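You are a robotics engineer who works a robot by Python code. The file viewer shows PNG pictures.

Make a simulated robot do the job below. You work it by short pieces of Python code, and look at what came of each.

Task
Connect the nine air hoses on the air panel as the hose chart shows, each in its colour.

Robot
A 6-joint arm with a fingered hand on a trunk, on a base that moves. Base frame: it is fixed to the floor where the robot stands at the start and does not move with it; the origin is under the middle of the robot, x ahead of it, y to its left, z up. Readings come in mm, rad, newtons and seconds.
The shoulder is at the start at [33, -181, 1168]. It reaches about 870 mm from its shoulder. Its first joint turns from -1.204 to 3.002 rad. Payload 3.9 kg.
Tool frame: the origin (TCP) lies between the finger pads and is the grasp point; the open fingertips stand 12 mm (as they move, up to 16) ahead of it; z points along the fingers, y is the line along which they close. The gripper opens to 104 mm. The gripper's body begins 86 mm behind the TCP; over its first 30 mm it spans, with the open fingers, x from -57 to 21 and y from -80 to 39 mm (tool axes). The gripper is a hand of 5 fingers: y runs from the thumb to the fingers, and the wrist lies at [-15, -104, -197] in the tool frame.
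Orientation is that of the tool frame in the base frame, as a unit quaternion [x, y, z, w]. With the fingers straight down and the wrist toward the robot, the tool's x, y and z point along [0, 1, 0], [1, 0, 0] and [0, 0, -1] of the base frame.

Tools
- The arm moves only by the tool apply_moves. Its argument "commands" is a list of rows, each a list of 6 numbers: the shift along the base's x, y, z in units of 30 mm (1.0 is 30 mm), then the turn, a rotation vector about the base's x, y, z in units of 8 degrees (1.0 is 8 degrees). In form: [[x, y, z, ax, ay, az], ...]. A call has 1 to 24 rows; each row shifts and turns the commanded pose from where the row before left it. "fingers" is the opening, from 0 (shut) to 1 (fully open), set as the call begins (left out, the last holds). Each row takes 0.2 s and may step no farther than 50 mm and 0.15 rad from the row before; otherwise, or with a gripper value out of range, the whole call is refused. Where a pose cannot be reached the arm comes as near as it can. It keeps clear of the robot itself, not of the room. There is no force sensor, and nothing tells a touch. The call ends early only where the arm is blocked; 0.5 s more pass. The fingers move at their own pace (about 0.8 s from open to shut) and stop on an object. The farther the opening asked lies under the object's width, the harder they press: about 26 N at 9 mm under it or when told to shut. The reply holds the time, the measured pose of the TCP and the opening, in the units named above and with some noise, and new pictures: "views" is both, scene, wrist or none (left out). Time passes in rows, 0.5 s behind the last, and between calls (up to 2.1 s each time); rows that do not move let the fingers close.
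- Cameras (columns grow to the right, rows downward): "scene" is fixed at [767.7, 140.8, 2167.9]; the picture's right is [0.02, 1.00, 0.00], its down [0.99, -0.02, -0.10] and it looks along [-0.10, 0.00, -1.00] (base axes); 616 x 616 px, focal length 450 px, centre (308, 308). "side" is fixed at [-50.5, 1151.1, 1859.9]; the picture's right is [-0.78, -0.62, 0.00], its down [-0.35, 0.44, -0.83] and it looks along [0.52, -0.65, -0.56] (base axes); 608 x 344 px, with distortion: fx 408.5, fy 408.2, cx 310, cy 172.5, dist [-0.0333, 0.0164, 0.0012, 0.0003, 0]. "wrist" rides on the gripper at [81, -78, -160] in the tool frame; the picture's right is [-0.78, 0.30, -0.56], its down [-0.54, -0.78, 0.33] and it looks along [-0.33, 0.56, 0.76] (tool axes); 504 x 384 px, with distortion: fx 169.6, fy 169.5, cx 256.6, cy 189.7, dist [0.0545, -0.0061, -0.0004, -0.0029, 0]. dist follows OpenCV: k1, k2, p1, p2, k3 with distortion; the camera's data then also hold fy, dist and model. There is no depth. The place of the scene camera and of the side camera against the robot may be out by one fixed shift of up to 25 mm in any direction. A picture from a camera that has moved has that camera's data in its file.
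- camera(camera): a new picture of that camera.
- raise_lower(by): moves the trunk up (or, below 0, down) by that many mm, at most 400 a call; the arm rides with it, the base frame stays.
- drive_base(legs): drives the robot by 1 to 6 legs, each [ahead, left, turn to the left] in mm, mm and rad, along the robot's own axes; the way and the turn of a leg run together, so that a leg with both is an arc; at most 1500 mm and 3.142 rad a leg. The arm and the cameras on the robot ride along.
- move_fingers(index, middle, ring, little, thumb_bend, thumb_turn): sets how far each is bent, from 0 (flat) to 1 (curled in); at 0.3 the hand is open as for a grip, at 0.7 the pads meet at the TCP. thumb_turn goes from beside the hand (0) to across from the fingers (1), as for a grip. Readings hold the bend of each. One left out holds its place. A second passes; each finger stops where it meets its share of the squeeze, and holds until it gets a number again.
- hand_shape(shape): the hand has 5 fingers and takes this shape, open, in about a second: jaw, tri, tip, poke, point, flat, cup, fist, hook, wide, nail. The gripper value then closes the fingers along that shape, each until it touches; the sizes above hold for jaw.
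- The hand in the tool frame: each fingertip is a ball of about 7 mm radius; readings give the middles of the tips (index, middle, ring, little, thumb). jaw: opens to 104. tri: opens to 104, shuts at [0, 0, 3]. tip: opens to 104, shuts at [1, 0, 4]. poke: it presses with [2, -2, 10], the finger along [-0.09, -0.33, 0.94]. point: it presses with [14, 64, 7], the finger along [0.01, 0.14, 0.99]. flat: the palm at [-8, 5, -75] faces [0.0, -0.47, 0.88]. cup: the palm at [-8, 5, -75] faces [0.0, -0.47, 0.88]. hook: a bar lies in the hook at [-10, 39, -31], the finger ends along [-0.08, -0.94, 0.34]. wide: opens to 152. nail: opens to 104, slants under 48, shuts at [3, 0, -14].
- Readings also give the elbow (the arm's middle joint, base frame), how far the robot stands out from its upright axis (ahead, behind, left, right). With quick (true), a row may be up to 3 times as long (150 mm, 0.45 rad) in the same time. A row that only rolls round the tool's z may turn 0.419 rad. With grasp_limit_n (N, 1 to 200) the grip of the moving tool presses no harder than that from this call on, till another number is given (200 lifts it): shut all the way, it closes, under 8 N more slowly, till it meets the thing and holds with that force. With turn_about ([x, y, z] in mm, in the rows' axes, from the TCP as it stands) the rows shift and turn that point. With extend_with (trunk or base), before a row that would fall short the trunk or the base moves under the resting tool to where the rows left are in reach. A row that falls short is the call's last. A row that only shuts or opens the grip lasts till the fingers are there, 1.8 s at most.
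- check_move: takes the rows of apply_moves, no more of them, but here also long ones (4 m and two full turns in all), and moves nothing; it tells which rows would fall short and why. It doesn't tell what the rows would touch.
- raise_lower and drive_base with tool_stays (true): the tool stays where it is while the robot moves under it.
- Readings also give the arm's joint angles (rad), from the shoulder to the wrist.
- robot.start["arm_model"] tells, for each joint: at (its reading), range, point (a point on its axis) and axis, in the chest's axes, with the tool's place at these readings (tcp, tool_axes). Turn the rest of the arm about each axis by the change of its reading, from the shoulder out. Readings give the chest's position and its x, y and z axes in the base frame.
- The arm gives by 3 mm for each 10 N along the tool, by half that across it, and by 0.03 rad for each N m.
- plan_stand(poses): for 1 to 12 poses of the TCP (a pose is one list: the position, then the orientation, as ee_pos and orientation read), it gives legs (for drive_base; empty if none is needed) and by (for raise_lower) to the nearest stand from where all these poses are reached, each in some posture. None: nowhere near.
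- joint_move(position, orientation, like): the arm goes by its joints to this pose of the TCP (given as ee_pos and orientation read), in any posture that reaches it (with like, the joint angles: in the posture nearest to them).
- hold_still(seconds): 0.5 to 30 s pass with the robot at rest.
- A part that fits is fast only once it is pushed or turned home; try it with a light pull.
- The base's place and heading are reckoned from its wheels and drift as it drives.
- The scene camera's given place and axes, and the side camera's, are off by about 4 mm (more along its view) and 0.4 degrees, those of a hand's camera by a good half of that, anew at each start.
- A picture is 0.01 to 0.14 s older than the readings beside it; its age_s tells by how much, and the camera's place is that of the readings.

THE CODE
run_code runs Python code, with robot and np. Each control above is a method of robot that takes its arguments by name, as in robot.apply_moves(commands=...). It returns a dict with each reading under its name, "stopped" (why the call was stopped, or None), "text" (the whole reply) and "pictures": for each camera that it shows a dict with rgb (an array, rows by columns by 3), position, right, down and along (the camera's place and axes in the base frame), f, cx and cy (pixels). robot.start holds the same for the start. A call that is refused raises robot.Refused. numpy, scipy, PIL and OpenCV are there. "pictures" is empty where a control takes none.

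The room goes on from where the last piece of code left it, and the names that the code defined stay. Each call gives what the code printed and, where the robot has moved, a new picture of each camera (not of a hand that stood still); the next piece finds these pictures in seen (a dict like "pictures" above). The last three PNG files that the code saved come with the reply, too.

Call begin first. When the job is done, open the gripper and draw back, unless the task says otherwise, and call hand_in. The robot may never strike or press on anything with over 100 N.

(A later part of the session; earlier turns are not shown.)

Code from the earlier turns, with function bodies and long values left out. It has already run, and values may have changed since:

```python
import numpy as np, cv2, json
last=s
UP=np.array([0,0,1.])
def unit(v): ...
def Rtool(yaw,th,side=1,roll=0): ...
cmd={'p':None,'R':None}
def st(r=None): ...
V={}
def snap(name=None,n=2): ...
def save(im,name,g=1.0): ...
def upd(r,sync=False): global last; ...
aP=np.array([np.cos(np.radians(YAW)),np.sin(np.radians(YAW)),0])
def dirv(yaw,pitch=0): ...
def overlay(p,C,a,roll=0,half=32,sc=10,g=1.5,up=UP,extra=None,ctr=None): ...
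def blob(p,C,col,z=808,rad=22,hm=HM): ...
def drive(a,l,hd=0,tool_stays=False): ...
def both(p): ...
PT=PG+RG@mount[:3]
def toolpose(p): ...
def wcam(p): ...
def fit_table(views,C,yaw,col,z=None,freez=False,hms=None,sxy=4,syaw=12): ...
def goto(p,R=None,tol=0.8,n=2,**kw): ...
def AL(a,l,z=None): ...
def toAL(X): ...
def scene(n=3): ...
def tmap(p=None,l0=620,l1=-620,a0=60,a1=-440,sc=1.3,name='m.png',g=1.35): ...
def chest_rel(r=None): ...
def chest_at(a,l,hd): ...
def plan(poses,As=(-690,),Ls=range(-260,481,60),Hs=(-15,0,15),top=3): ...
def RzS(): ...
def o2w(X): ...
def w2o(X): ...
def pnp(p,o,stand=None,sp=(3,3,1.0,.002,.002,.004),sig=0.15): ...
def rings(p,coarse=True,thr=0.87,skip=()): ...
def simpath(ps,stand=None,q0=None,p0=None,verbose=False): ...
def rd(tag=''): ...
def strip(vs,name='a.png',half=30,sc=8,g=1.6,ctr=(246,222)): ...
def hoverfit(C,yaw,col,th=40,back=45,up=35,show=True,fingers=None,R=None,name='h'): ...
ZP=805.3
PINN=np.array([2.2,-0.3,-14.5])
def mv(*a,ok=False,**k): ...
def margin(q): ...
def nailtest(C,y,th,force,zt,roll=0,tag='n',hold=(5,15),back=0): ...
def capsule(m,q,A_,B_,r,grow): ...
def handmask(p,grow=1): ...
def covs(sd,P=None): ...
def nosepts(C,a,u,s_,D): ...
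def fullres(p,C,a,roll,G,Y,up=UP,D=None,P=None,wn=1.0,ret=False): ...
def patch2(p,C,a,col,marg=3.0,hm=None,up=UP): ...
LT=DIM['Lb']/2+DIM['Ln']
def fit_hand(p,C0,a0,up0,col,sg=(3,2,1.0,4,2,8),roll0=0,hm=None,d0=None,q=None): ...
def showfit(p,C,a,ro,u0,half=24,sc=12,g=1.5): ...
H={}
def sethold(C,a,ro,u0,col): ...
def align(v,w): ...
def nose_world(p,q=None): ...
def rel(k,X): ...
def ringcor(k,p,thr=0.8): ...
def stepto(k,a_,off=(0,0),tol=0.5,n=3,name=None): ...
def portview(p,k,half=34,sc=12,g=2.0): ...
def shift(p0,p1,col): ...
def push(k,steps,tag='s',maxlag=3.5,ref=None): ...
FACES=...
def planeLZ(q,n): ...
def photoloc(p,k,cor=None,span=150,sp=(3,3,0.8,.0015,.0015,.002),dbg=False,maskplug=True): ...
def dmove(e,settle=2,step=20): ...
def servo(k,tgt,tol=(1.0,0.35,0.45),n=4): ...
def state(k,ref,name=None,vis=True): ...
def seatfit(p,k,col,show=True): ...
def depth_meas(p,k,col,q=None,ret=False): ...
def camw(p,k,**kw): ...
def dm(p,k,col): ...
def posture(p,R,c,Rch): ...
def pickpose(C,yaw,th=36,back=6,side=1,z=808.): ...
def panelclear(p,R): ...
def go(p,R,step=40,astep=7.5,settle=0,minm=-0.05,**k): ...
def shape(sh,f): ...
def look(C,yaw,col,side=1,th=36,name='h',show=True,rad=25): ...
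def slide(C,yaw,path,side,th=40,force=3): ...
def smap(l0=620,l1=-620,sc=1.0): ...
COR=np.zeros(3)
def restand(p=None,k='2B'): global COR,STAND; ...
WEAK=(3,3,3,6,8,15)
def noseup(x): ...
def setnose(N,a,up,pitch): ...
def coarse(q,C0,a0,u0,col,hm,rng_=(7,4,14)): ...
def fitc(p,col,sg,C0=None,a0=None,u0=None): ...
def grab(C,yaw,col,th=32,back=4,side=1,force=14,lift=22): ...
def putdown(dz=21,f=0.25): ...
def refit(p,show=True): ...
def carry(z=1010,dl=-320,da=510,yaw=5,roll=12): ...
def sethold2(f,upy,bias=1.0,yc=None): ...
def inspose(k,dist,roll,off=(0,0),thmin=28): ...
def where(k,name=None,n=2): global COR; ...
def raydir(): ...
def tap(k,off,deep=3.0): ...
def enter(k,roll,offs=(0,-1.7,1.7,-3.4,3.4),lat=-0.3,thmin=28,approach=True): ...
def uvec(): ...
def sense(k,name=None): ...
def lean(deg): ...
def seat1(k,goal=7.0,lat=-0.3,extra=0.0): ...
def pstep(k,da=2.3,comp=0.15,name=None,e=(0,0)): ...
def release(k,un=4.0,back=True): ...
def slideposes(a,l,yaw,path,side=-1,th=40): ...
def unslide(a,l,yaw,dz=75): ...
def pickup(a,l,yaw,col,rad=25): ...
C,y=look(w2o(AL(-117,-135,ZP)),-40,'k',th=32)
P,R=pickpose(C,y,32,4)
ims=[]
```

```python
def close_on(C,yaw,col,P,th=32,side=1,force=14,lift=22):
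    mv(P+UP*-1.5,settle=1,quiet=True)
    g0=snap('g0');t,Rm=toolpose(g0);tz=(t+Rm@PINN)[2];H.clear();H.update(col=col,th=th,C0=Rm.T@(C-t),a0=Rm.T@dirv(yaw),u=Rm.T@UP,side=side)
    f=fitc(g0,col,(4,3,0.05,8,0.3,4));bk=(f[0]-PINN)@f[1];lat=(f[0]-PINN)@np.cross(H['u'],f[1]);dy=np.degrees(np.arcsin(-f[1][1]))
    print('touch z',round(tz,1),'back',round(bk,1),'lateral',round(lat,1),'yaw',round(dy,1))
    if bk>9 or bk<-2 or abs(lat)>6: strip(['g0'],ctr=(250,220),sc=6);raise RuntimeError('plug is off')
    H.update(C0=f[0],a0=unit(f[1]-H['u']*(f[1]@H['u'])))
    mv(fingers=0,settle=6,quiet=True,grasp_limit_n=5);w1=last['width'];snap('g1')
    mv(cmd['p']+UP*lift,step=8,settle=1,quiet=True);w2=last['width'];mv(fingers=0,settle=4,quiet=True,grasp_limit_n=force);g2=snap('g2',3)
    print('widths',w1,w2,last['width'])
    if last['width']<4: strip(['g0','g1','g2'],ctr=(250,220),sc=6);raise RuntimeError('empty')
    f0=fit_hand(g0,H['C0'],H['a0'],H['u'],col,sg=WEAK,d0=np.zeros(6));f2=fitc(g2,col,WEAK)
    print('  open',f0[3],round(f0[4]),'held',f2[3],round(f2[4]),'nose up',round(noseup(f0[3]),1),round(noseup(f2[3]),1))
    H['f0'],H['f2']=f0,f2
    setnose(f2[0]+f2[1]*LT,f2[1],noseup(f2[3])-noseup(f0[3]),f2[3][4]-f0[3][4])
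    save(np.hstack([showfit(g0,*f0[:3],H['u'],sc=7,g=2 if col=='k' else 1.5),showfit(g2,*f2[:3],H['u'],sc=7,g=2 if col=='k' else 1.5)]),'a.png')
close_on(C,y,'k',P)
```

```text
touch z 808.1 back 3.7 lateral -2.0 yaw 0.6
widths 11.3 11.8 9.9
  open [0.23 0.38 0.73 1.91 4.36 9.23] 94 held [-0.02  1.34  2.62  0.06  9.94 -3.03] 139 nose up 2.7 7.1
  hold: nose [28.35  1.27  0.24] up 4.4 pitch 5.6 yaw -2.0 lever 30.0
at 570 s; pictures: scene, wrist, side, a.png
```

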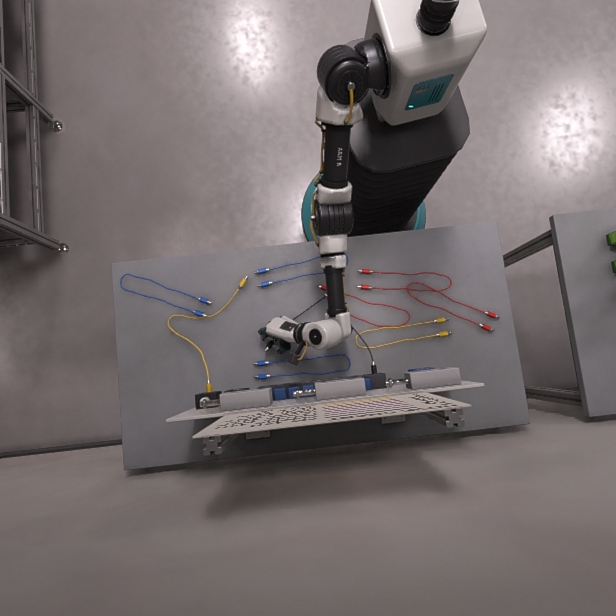

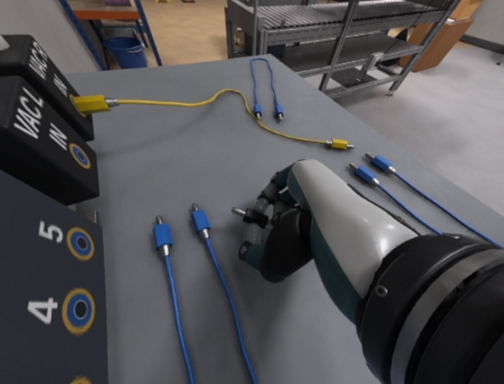

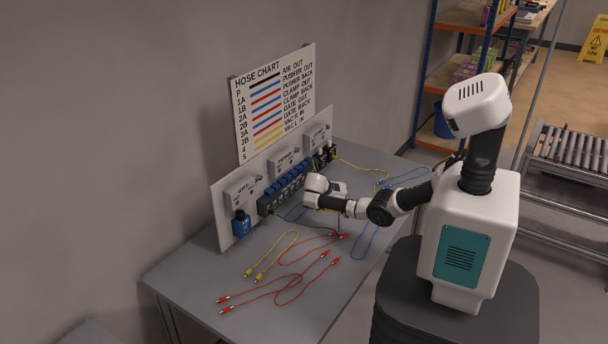

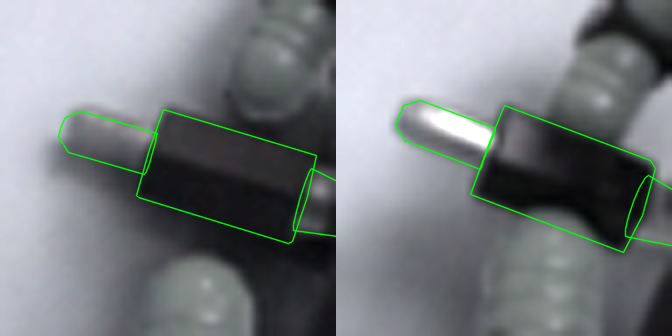

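```python
go(cmd['p']+UP*60,cmd['R'],step=20)
def fmt(pl): return [(float(x[1]),x[2],x[3],x[4]) for x in pl]
for roll in (22,10,0,-10):
    ps=[inspose('AIR',d,roll) for d in (60,-14)]
    cam=toAL(o2w(ps[1][0]+ps[1][1]@PT))
    print(roll,'cam',cam.round(),'clear',round(panelclear(o2w(ps[1][0]),ps[1][1])),fmt(plan(ps,As=(-680,),Ls=range(380,481,25),Hs=(0,8,16),top=3)),fmt(plan(ps,As=(-740,),Ls=range(480,600,25),Hs=(0,8,16),top=2)))
```

```text
22 cam [ -17.  289. 1054.] clear -4 [(1.61, -680, 455, 16), (1.61, -680, 480, 16), (1.19, -680, 430, 16)] [(1.56, -740, 480, 16), (1.58, -740, 505, 16)]
10 cam [ -17.  326. 1048.] clear -5 [(1.48, -680, 480, 16), (1.09, -680, 455, 16), (0.71, -680, 430, 16)] [(1.32, -740, 530, 16), (1.29, -740, 505, 16)]
0 cam [ -17.  356. 1037.] clear -5 [(1.12, -680, 480, 16), (0.77, -680, 455, 16), (0.43, -680, 430, 16)] [(1.05, -740, 555, 16), (1.05, -740, 580, 16)]
-10 cam [ -17.  383. 1021.] clear -5 [(0.88, -680, 480, 16), (0.56, -680, 455, 16), (0.26, -680, 430, 16)] [(0.69, -740, 580, 16), (0.67, -740, 555, 16)]
at 571 s; pictures: scene, wrist, side
```

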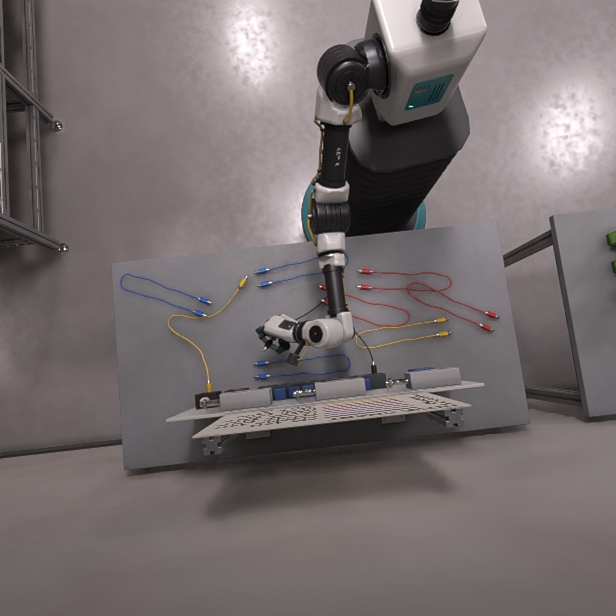

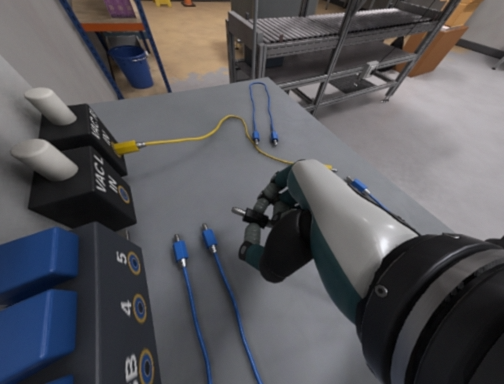

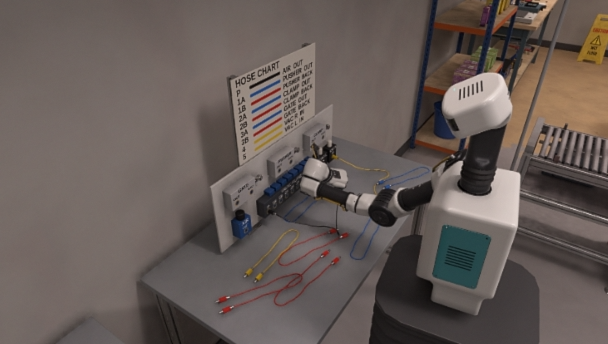

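```python
go(w2o(AL(-200,-60,990)),Rtool(-5,32,1,12),step=25,astep=6)
drive(-700,470,16);restand();st();print(toAL(o2w(cmd['p'])))
print(simpath([inspose('AIR',110,22,off=(0,60)),inspose('AIR',60,22),inspose('AIR',-14,22)],verbose=True))
smap(500,-300,1.1)
```

```text
base a,l,hd [-696.4  471.5   16.2]
stand [-3.3289  2.2387  0.0068] px 13944 rms 0.64 dz 1.1
t 574.9 pos [644.3, 352.1, 988.7] w 9.0 q [0.197, 0.426, 0.0, 2.079, -0.188, -1.958, 2.033] base [89.4, 583.3, 0.375] trunk [-372.0, 85.0]
[-169.69  191.9   988.7 ]
[ 0.29  0.17  1.84 -0.23 -1.78  1.99]
[ 0.36  0.16  1.52 -0.23 -1.54  2.03]
[ 0.6   0.17  1.14 -0.23 -1.39  2.02]
([0.25, 1.28, 2.03], array([ 0.6 ,  0.17,  0.  ,  1.14, -0.23, -1.39,  2.02]))
at 576 s; pictures: scene, wrist, side, m.png
```

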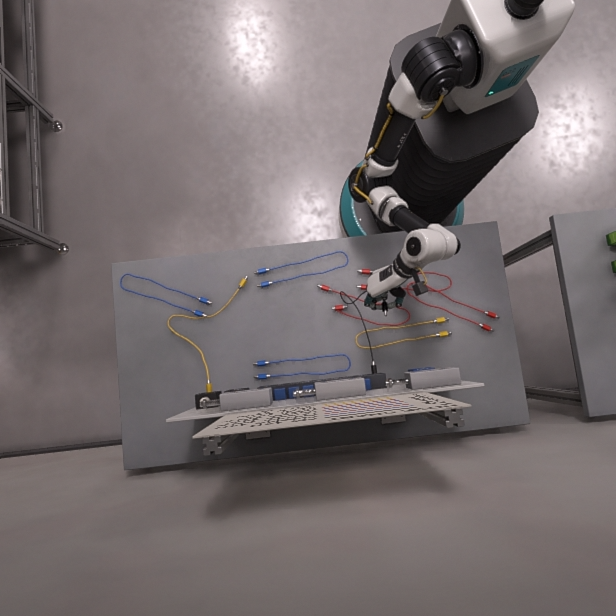

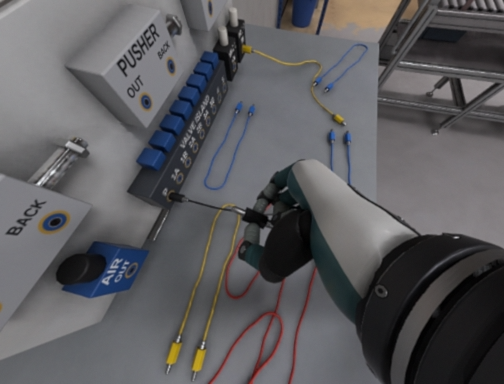

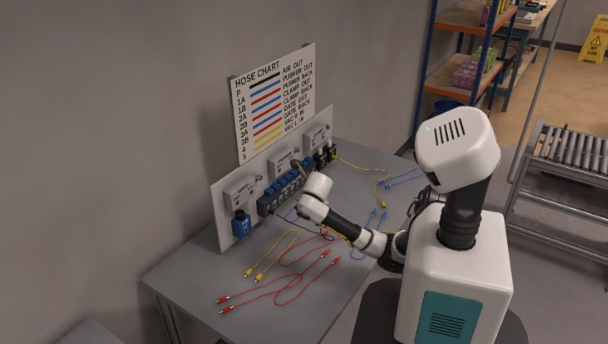

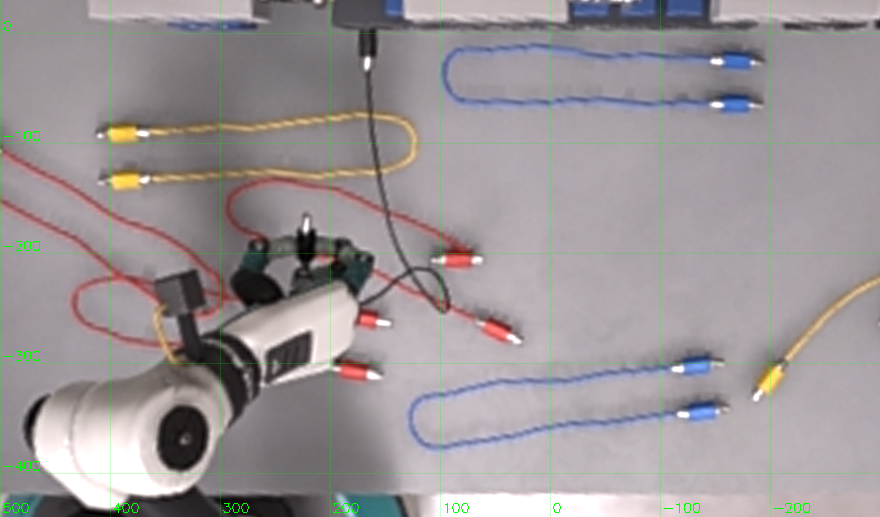

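```python
def approach(k,roll):
    go(*inspose(k,110,roll,off=(0,60)),step=25,astep=6);go(*inspose(k,60,roll),step=25,astep=6,settle=2)
    f,upy=refit(snap('j0',3));sethold2(f,upy)
OFFS=(-3.2,-1.6,-4.8,0,-6.4,1.6)
approach('AIR',22)
ok=enter('AIR',22,OFFS);print(ok)
if ok: print(seat1('AIR'))
```

```text
refit [ -0.4    0.68   0.72  -2.66   1.18 -13.49] 86 px [232.61 210.14] up(fit) 1.3 up(plane) 7.7
  centre up 3.1
  hold: nose [27.32  0.09 -1.11] up 5.0 pitch 4.2 yaw -1.3 lever 28.5
tap [-0.4 -3.2] from [-3.75 -0.13 -3.5 ] to [ 0.64 -0.81 -4.26] shift [0.6 0. ] 0.97 depth 0.1
tap [-0.4 -1.6] from [-3.14 -0.65 -1.35] to [ 1.68 -0.13 -1.23] shift [0. 0.] 1.0 depth 1.7
True
  cmd 3.0 at [ 1.7 -0.1 -1.3] shift [0. 0.] 1.0 depth 1.7 w 0.0 cam -27
  cmd 5.2 at [ 3.9 -0.6 -0.5] shift [0. 0.] 1.0 depth 3.9 w 0.0 cam -24
False
at 588 s; pictures: scene, wrist, side, a.png
```

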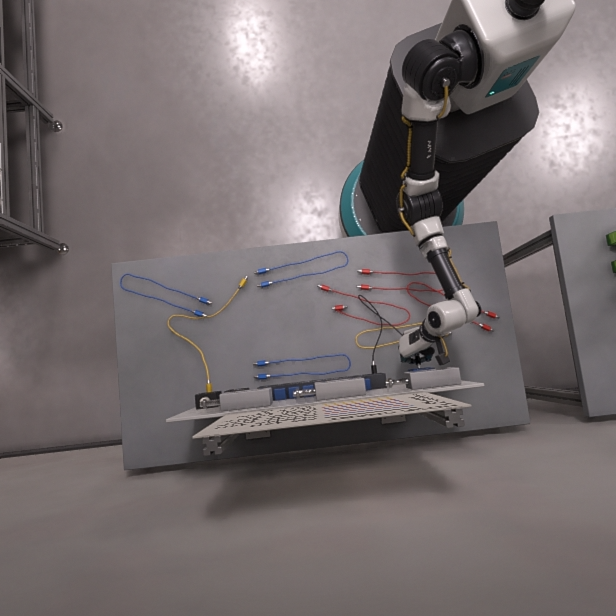

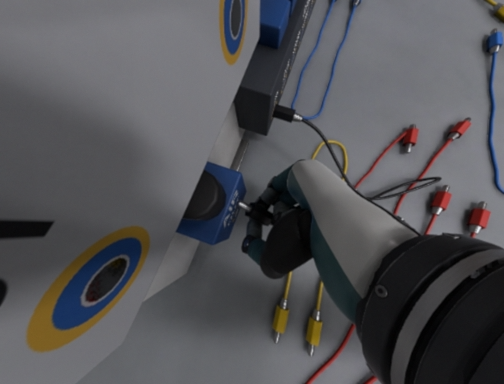

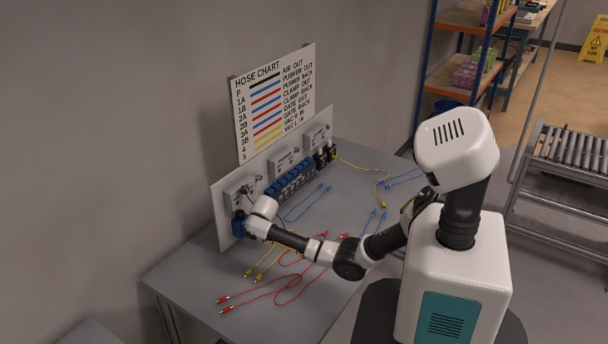

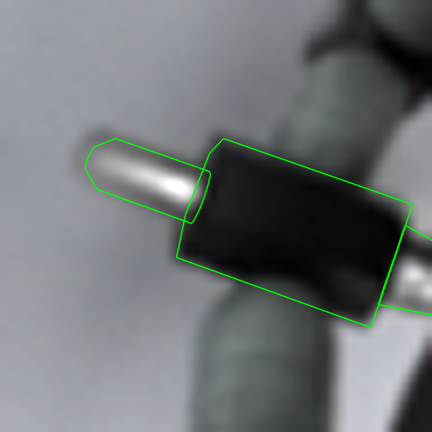

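```python
snap('n0',4);strip(['j0','tp','n0'],ctr=(252,215),half=30,sc=7,g=2.2);rd();print(last['fingertips'],last['bend'])
```

```text
t 587.8 w 0.0 pos [786.9, 457.8, 860.8] [4.0, 2.4, -13.8] [3.0, -8.6, -16.1]
[[4.0, 2.4, -13.8], [-8.1, -2.8, -58.8], [-25.3, -4.9, -65.0], [-37.3, -4.6, -69.9], [3.0, -8.6, -16.1]] [0.77, 1.0, 1.0, 1.0, 0.5, 1.0]
at 588 s; pictures: a.png
```

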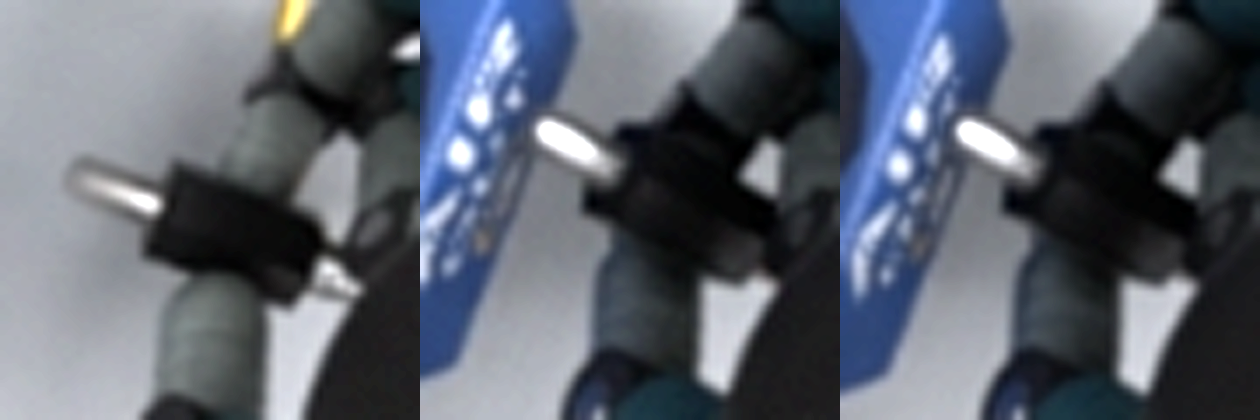

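```python
dmove((-28,0,0),settle=1,step=8)
Cn=w2o(AL(-54,285,ZP));P,R=pickpose(Cn,5,30,4)
print(simpath([(P+UP*30,R),(P,R)]),panelclear(o2w(P),R))
go(P+UP*30,R,step=10,astep=3,settle=1);snap('d0');go(P+UP*10,R,step=10,settle=1);snap('d1');goto(P+UP*3,R,n=1);snap('d2')
strip(['d0','d1','d2'],ctr=(252,215),half=36,sc=5,g=2.0);rd()
```

```text
([1.45, 1.45], array([ 0.49,  0.02,  0.  ,  0.96, -0.8 , -1.25,  2.22])) 40.15246521643562
 t 592.9 w 0.0 pos [753.2, 452.9, 797.0] [4.0, 2.4, -13.8] [3.0, -8.6, -16.1]
at 593 s; pictures: scene, wrist, side, a.png
```

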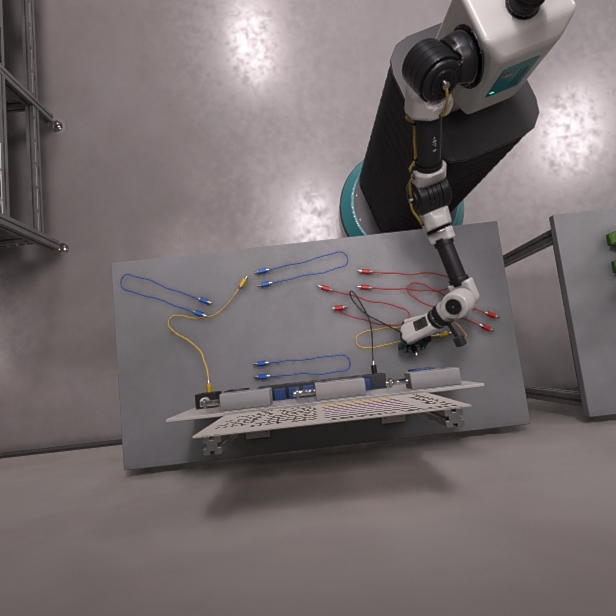

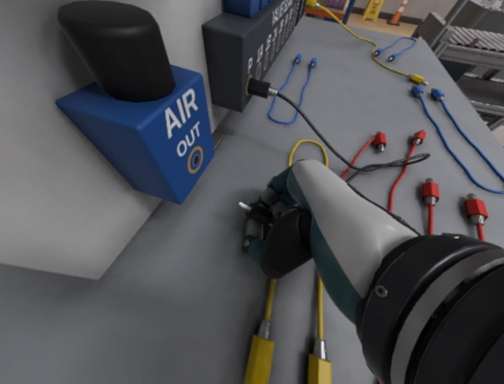

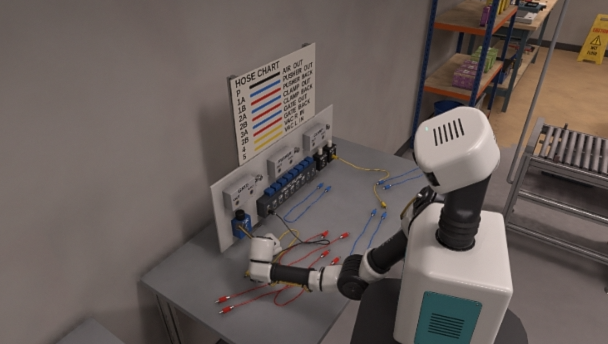

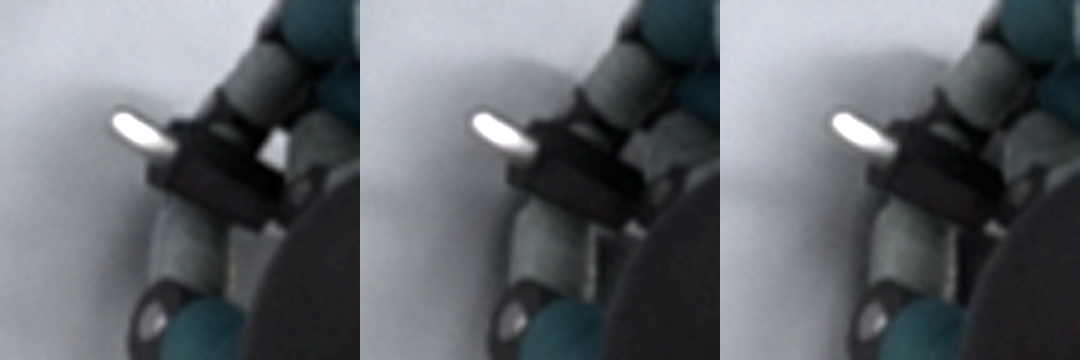

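```python
mv(P+UP*1,settle=1,quiet=True);mv(fingers=0.16,settle=3,quiet=True);snap('d0');mv(fingers=0.25,settle=3,quiet=True);snap('d1');mv(P+UP*9,settle=2,quiet=True);snap('d2')
strip(['d0','d1','d2'],ctr=(252,215),half=36,sc=5,g=2.0);rd()
```

```text
t 597.7 w 25.9 pos [752.9, 453.9, 802.7] [3.1, 20.3, -12.6] [3.4, -20.9, -14.6]
at 598 s; pictures: scene, wrist, side, a.png
```

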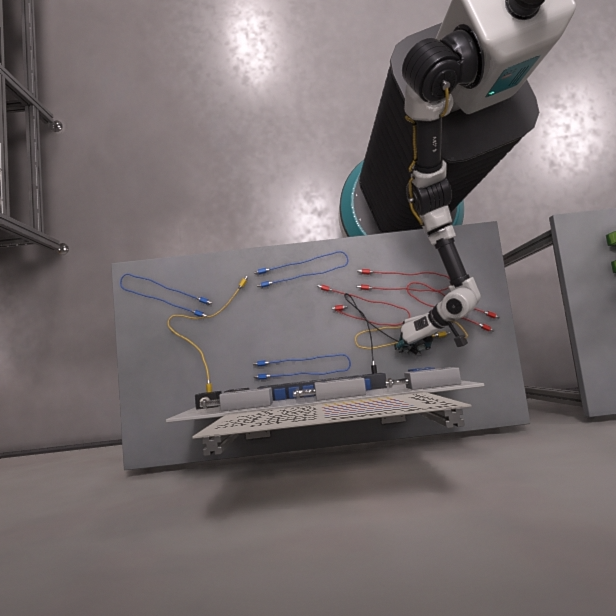

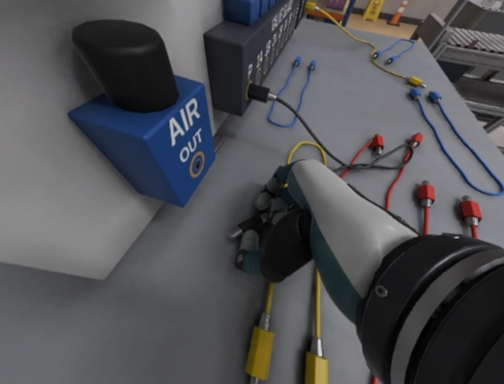

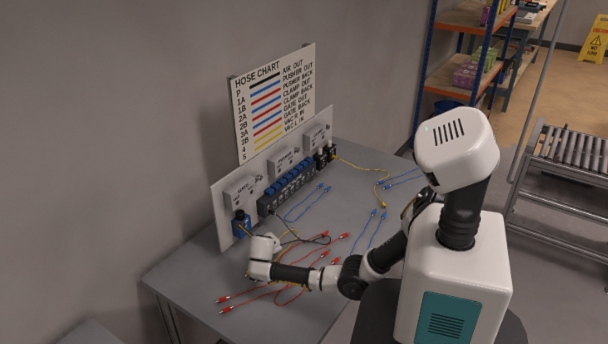

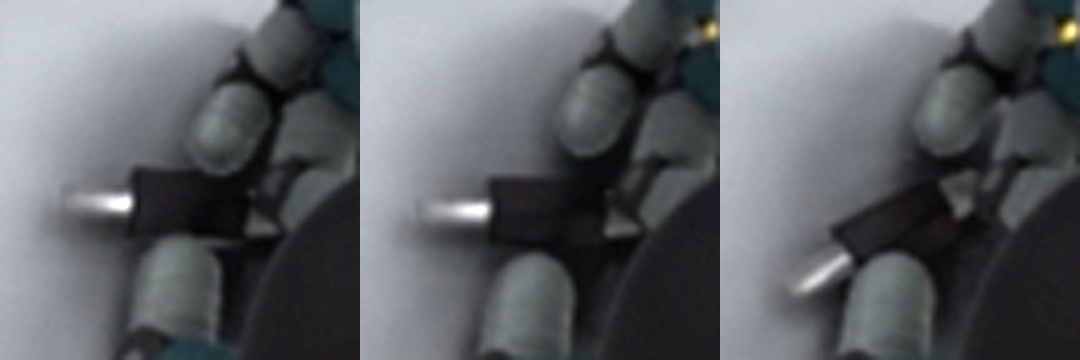

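```python
mv(P+UP*30,settle=1,quiet=True);go(P+UP*50-dirv(5)*45,R,settle=2);p=snap('h');w=wcam(p);hm=handmask(p)
b=blob(w,Cn,'k',z=ZP+2,hm=hm,rad=30);print(None if b is None else toAL(o2w(b)))
save(overlay(w,Cn,dirv(60),0,half=60,sc=5),'h.png');smap(500,-100,1.3)
```

```text
[-53.36 288.7  807.3 ]
at 599 s; pictures: scene, wrist, side, h.png, m.png
```

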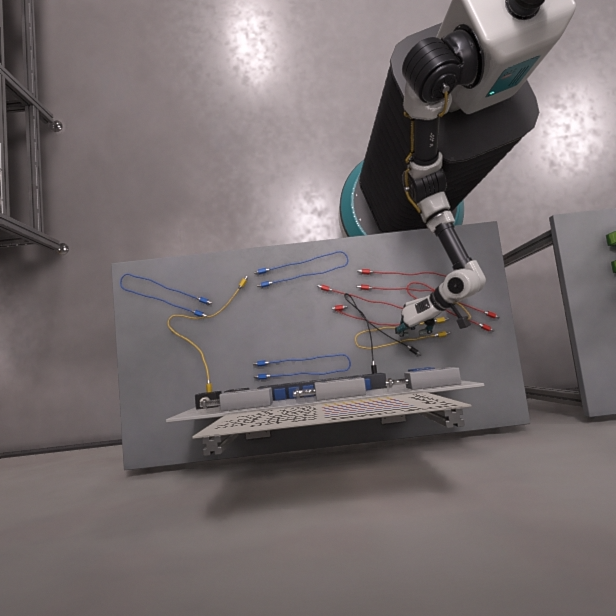

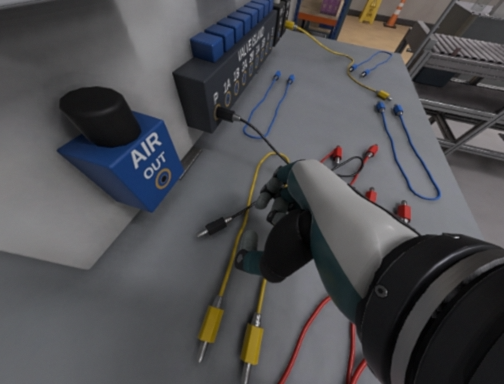

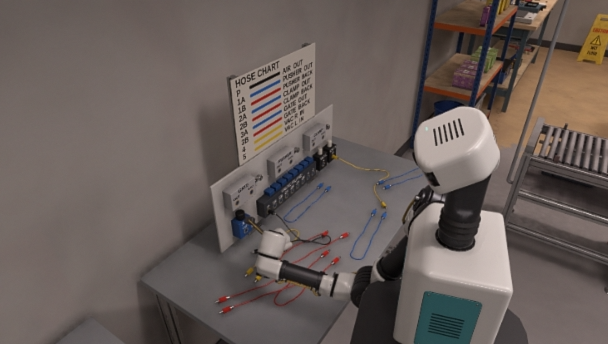

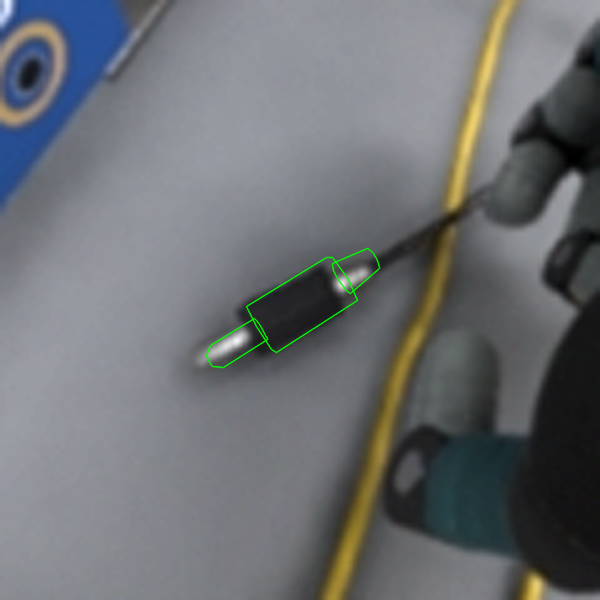

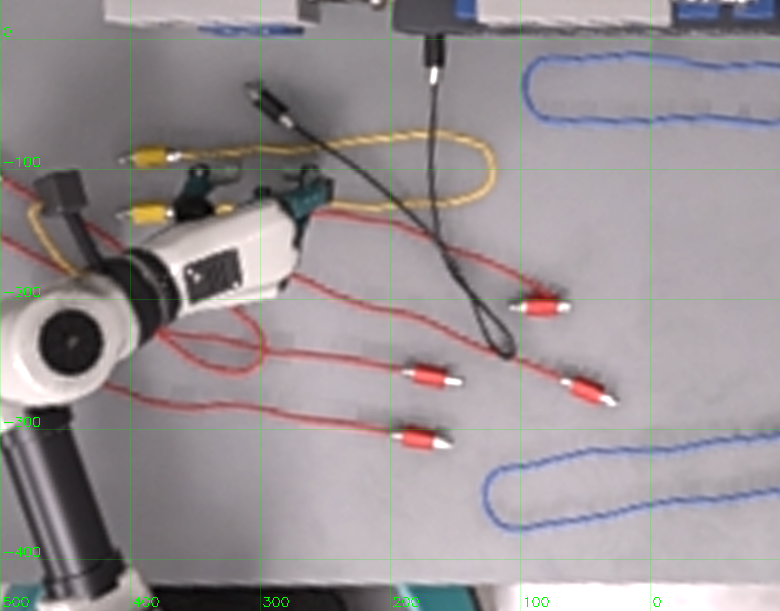

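```python
print(np.round(FACES))
f=fit_table([w],b,56,'k',hms=[hm]);C,y=f[0],f[1];print(toAL(o2w(C)),y,f[3])
for yy in (y,y-10):
    P,R=pickpose(C,yy,32,4);print(yy,round(panelclear(o2w(P),R)),simpath([(P+UP*30,R),(P,R)]))
    for x,r_ in [([-15,-104,-197],55),([81,-78,-160],22),([5,55,-42],10),([5,-42,-25],10),([-50,30,-45],12),([-50,35,-90],12),([10,35,-90],12),([-15,-65,-150],38)]:
        print('  ',x,r_,toAL(o2w(P+R@np.array(x))).round())
```

```text
[[-173  173  -19   47]
 [ 252  307  -19   47]
 [-262 -208  -19   47]
 [-342 -288  -19   47]
 [ 214  326  121  186]
 [ -16   96  121  186]
 [-246 -134  121  186]]
[-52.26 288.14 805.3 ] 54.9049609911508 1.9933694775104158
54.9049609911508 11 ([1.13, 2.35], array([ 0.25,  0.23,  0.  ,  1.34, -0.1 , -0.8 ,  1.26]))
   [-15, -104, -197] 55 [-206.  266.  954.]
   [81, -78, -160] 22 [-121.  327.  973.]
   [5, 55, -42] 10 [-20. 240. 833.]
   [5, -42, -25] 10 [-89. 309. 818.]
   [-50, 30, -45] 12 [-70. 219. 806.]
   [-50, 35, -90] 12 [-82. 198. 844.]
   [10, 35, -90] 12 [-49. 237. 876.]
   [-15, -65, -150] 38 [-160.  260.  914.]
44.9049609911508 19 ([1.16, 2.02], array([ 0.27,  0.17,  0.  ,  1.3 , -0.32, -0.86,  1.5 ]))
   [-15, -104, -197] 55 [-207.  293.  954.]
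   [81, -78, -160] 22 [-113.  338.  973.]
   [5, 55, -42] 10 [-29. 235. 833.]
   [5, -42, -25] 10 [-85. 315. 818.]
   [-50, 30, -45] 12 [-82. 223. 806.]
   [-50, 35, -90] 12 [-97. 204. 844.]
   [10, 35, -90] 12 [-58. 237. 876.]
   [-15, -65, -150] 38 [-163.  280.  914.]
at 599 s; pictures: none, as the robot has not moved
```

```python
print(V['j0']['rd']['width'],V['j0']['rd']['fingertips'][0],V['j0']['rd']['fingertips'][4])
def descend(C,y,th=32,back=4):
    P,R=pickpose(C,y,th,back);go(P+UP*26,R);goto(P+UP*9,R,n=2);snap('d1');mv(P+UP*2,settle=1,quiet=True);return P
C,y=look(C,y,'k',th=32);P=descend(C,y);close_on(C,y,'k',P,force=10)
for i in range(3):
    upd(robot.hold_still(seconds=1.5));rd()
```

```text
9.4 [4.1, 11.2, -14.0] [2.1, -13.9, -15.1]
plug [-52.4 290.3 805.3] yaw 54.7 54.6 e 2.45 38
touch z 809.3 back 2.8 lateral 0.0 yaw -0.6
widths 8.5 8.0 7.5
  open [-0.71  0.14  1.14 -1.98 -7.76 -4.25] 65 held [ 0.16  0.79 -2.36  1.98 -2.64 -7.38] 33 nose up -2.4 -3.6
  hold: nose [23.59 -2.73  4.82] up -1.2 pitch 5.1 yaw 5.5 lever 27.9
 t 611.8 w 7.5 pos [754.5, 460.9, 815.7] [2.5, 10.8, -12.5] [2.8, -13.1, -15.3]
 t 613.3 w 7.5 pos [754.5, 460.9, 815.7] [2.5, 10.8, -12.5] [2.8, -13.1, -15.3]
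 t 614.8 w 7.3 pos [754.5, 460.9, 815.7] [3.5, 10.3, -12.6] [2.1, -14.8, -14.0]
at 615 s; pictures: scene, wrist, side, h.png, a.png
```

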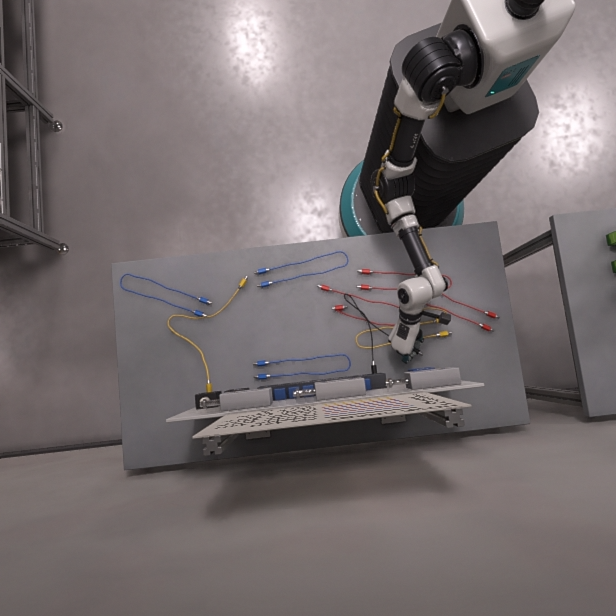

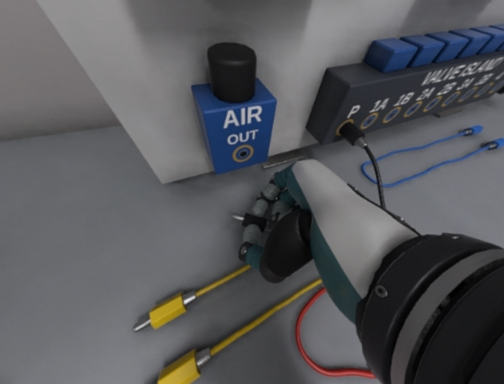

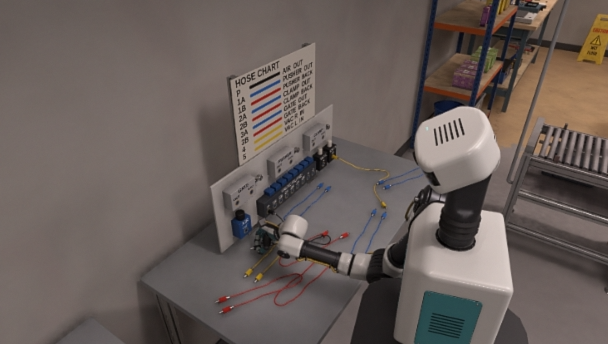

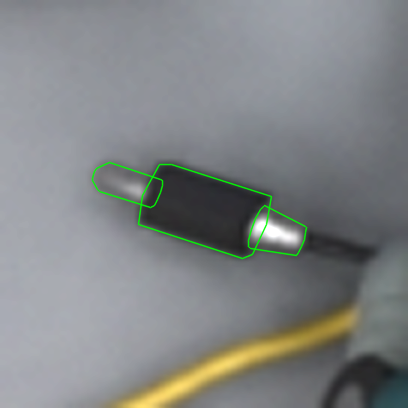

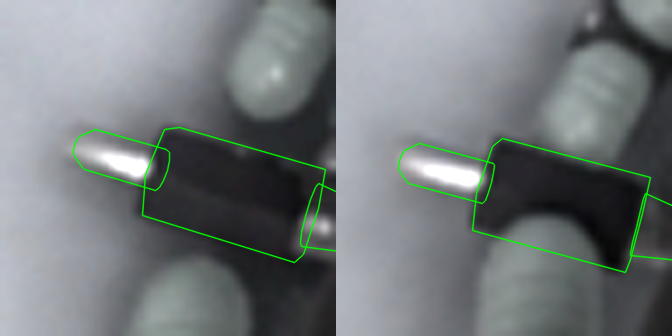

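```python
_tap=tap
def tap(k,off,deep=3.0):
    out=_tap(k,off,deep)
    if last['width']<4: raise RuntimeError('grip lost')
    return out
go(cmd['p']+UP*25-RzS().T@aP*25,cmd['R'],step=15)
go(*inspose('AIR',70,22,off=(0,10)),step=20,astep=5);go(*inspose('AIR',60,22),step=25,astep=6,settle=2)
f,upy=refit(snap('j0',3));sethold2(f,upy);rd()
```

```text
refit [-0.02  2.16 -0.13  0.09  0.17 -0.37] 103 px [231.71 214.42] up(fit) -0.1 up(plane) -2.3
  centre up -1.5
  hold: nose [24.31 -1.93  4.69] up -0.7 pitch 1.8 yaw 0.8 lever 28.8
 t 620.1 w 7.3 pos [722.8, 449.9, 867.7] [3.5, 10.3, -12.6] [1.8, -13.6, -13.8]
at 620 s; pictures: scene, wrist, side, a.png
```

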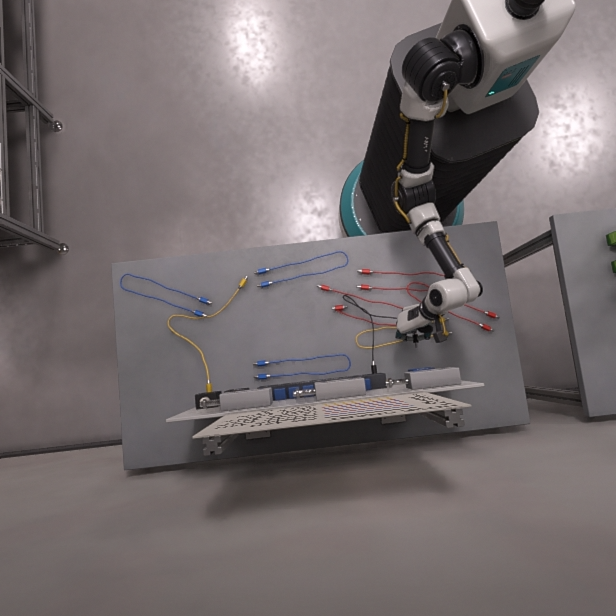

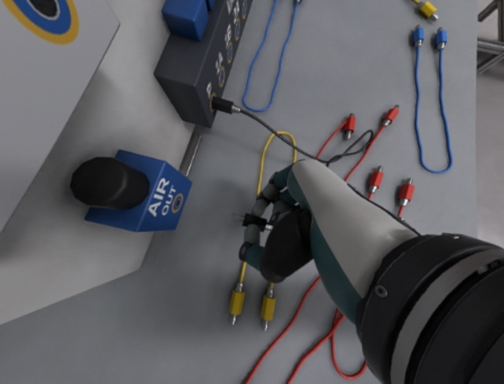

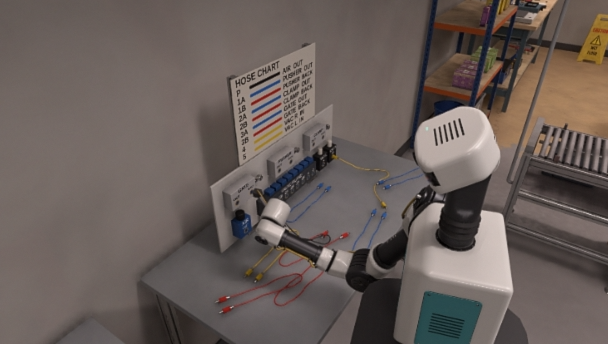

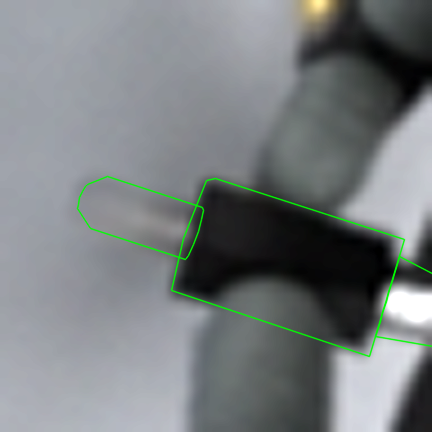

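```python
ok=enter('AIR',22,(-1.6,-3.2,0,-4.8,1.6,3.2));print(ok)
if ok:
    mv(fingers=0,settle=2,quiet=True,grasp_limit_n=14);print(seat1('AIR'))
snap('n0');strip(['j0','tp','n0'],ctr=(252,217),half=30,sc=6,g=2.2)
```

```text
tap [-0.3 -1.6] from [-2.86 -0.4  -1.99] to [ 1.89 -0.4  -2.29] shift [ 0.4 -0.4] 0.98 depth 1.6
True
  cmd 3.0 at [ 2.1 -0.3 -2.2] shift [ 0.4 -0.4] 0.98 depth 1.9 w 7.3 cam -30
  cmd 5.2 at [ 3.7 -1.  -0.6] shift [ 0.8 -0.6] 0.96 depth 3.1 w 7.2 cam -28
  cmd 7.7 at [ 4.9 -0.8 -0.1] shift [ 1.  -0.6] 0.97 depth 4.1 w 7.2 cam -27
  cmd 10.2 at [ 7.5  0.1 -0.2] shift [ 1.  -0.4] 0.97 depth 6.6 w 7.2 cam -24
  cmd 12.7 at [ 8.5 -0.3 -0.5] shift [ 1.4 -0.4] 0.96 depth 7.3 w 7.2 cam -23
True
at 628 s; pictures: scene, wrist, side, a.png
```

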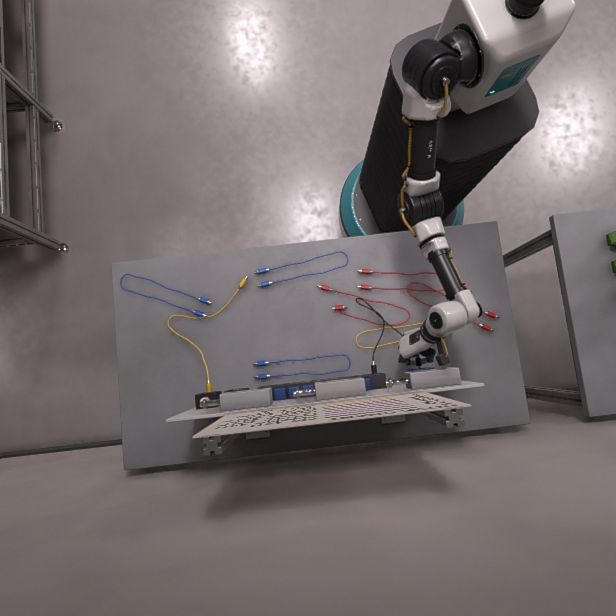

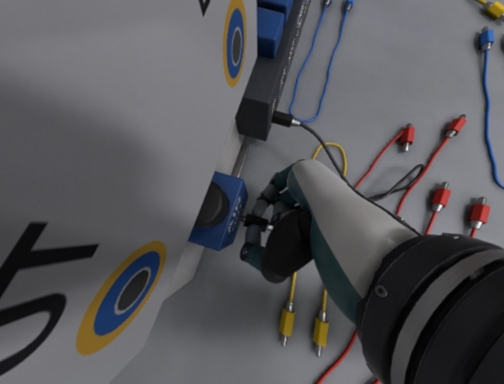

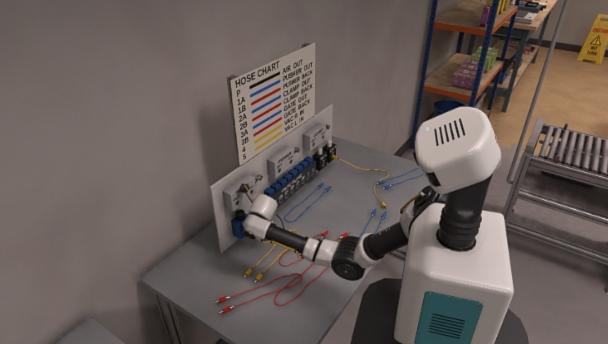

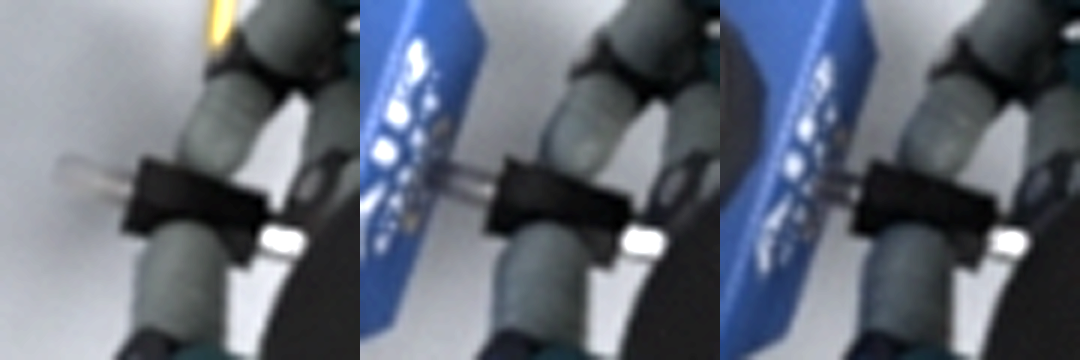

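```python
def home(k,camlim=-27):
    r,depth,p,sh=sense(k);cam=toAL(o2w(wcam(p)['position'])+COR)[0];need=(cam+(15-depth)-(-19))/2.6
    if need>0.8: lean(min(need,5.5));r,depth,p,sh=sense(k)
    d=dm(p,k,H['col']);print('     dm',d);prev=d;names=[]
    for i in range(9):
        e=np.clip((H['tgt']-r[1:])*0.4,-0.5,0.5);e[1]=np.clip(e[1],-0.3,0.3)
        r,depth,d,sh=pstep(k,da=2.3 if d<12.3 else 1.6,name='s%d'%i,e=e);names.append('s%d'%i)
        if last['width']<4: raise RuntimeError('grip lost')
        if prev>13.0 and d>13.0 and d-prev<0.5: strip(names[-3:],ctr=(252,218),sc=6,g=1.9);return True
        if H['ca']-d>11.5 or np.linalg.norm(sh)>6: break
        prev=d
    strip(names[-3:],ctr=(252,218),sc=6,g=1.9);return False
print(home('AIR'));rd()
```

```text
cmd 12.7 at [ 8.5 -0.2 -0.4] shift [ 1.4 -0.4] 0.96 depth 7.3 w 7.2 cam -23
  cmd 12.7 at [ 9.1 -0.2 -0.7] shift [ 1.4 -0.4] 0.96 depth 7.9 w 7.2 cam -27
     dm 7.72
  cmd 15.0 at [10.2 -0.2 -0.7] shift [ 1.8 -0.2] 0.94 depth 8.5 w 7.2 cam -25
     dm 7.87
  cmd 17.3 at [12.  -0.2 -1.1] shift [ 2.4 -0.2] 0.89 depth 9.7 w 7.2 cam -23
     dm 8.88
  cmd 19.6 at [13.8 -0.1  0.3] shift [2.  0.2] 0.75 depth 11.7 w 7.2 cam -21
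     dm 9.64
  cmd 21.9 at [17.4 -0.1 -0.4] shift [1.8 0.4] 0.77 depth 15.4 w 7.2 cam -18
     dm 12.79
  cmd 23.5 at [18.8  0.1  0.8] shift [1.8 0.4] 0.75 depth 16.9 w 7.2 cam -16
     dm 14.66
  cmd 25.1 at [19.2  0.1  0.9] shift [1.6 0.6] 0.71 depth 17.4 w 7.3 cam -16
     dm 14.71
True
 t 631.7 w 7.3 pos [801.7, 458.0, 866.7] [2.4, 9.9, -12.5] [2.0, -15.0, -14.2]
at 632 s; pictures: scene, wrist, side, a.png
```

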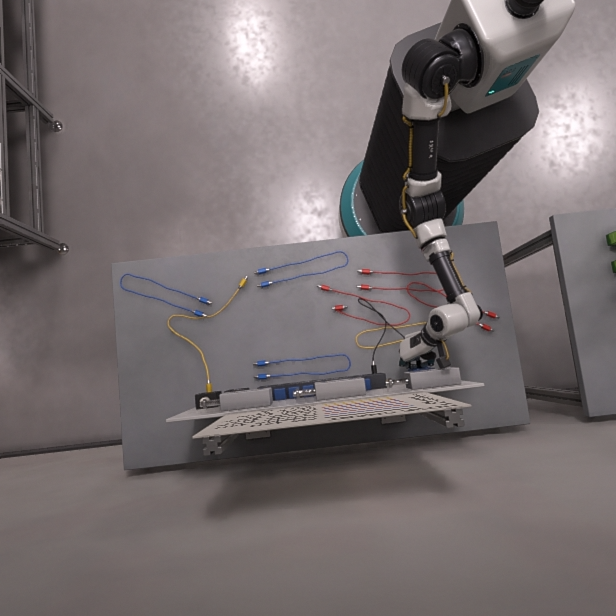

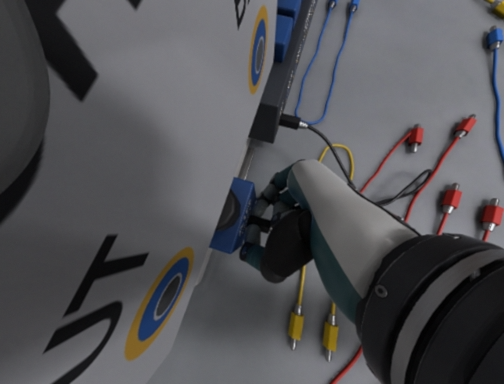

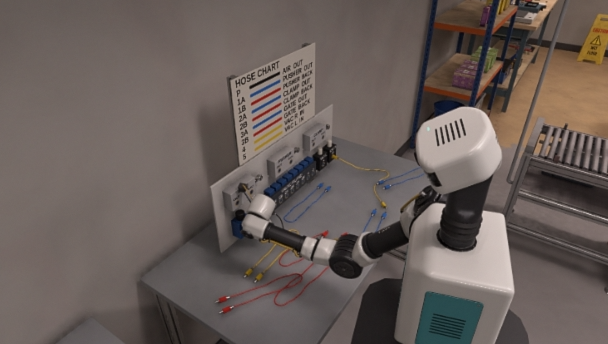

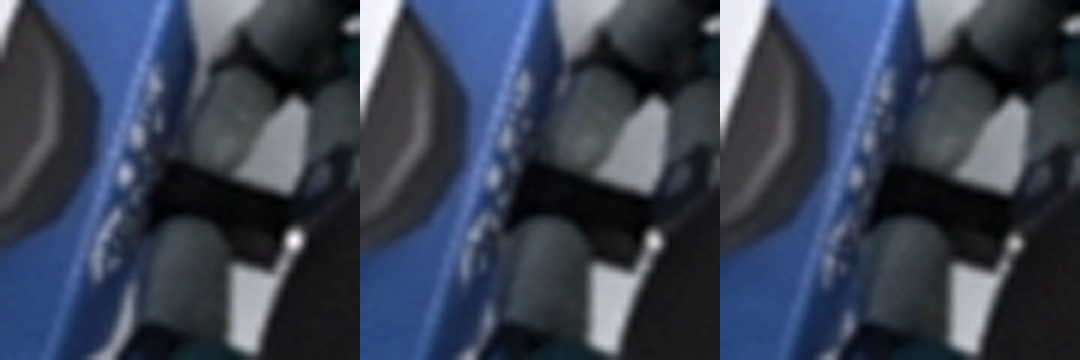

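```python
release('AIR');dmove((-40,0,70),settle=1,step=30);snap('r3')
strip(['r1','r2'],ctr=(225,220),sc=6,half=36,g=1.9);smap(620,-400,1.0)
```

```text
open dm 14.31
dm 13.55
dm 13.31
at 638 s; pictures: scene, wrist, side, a.png, m.png
```

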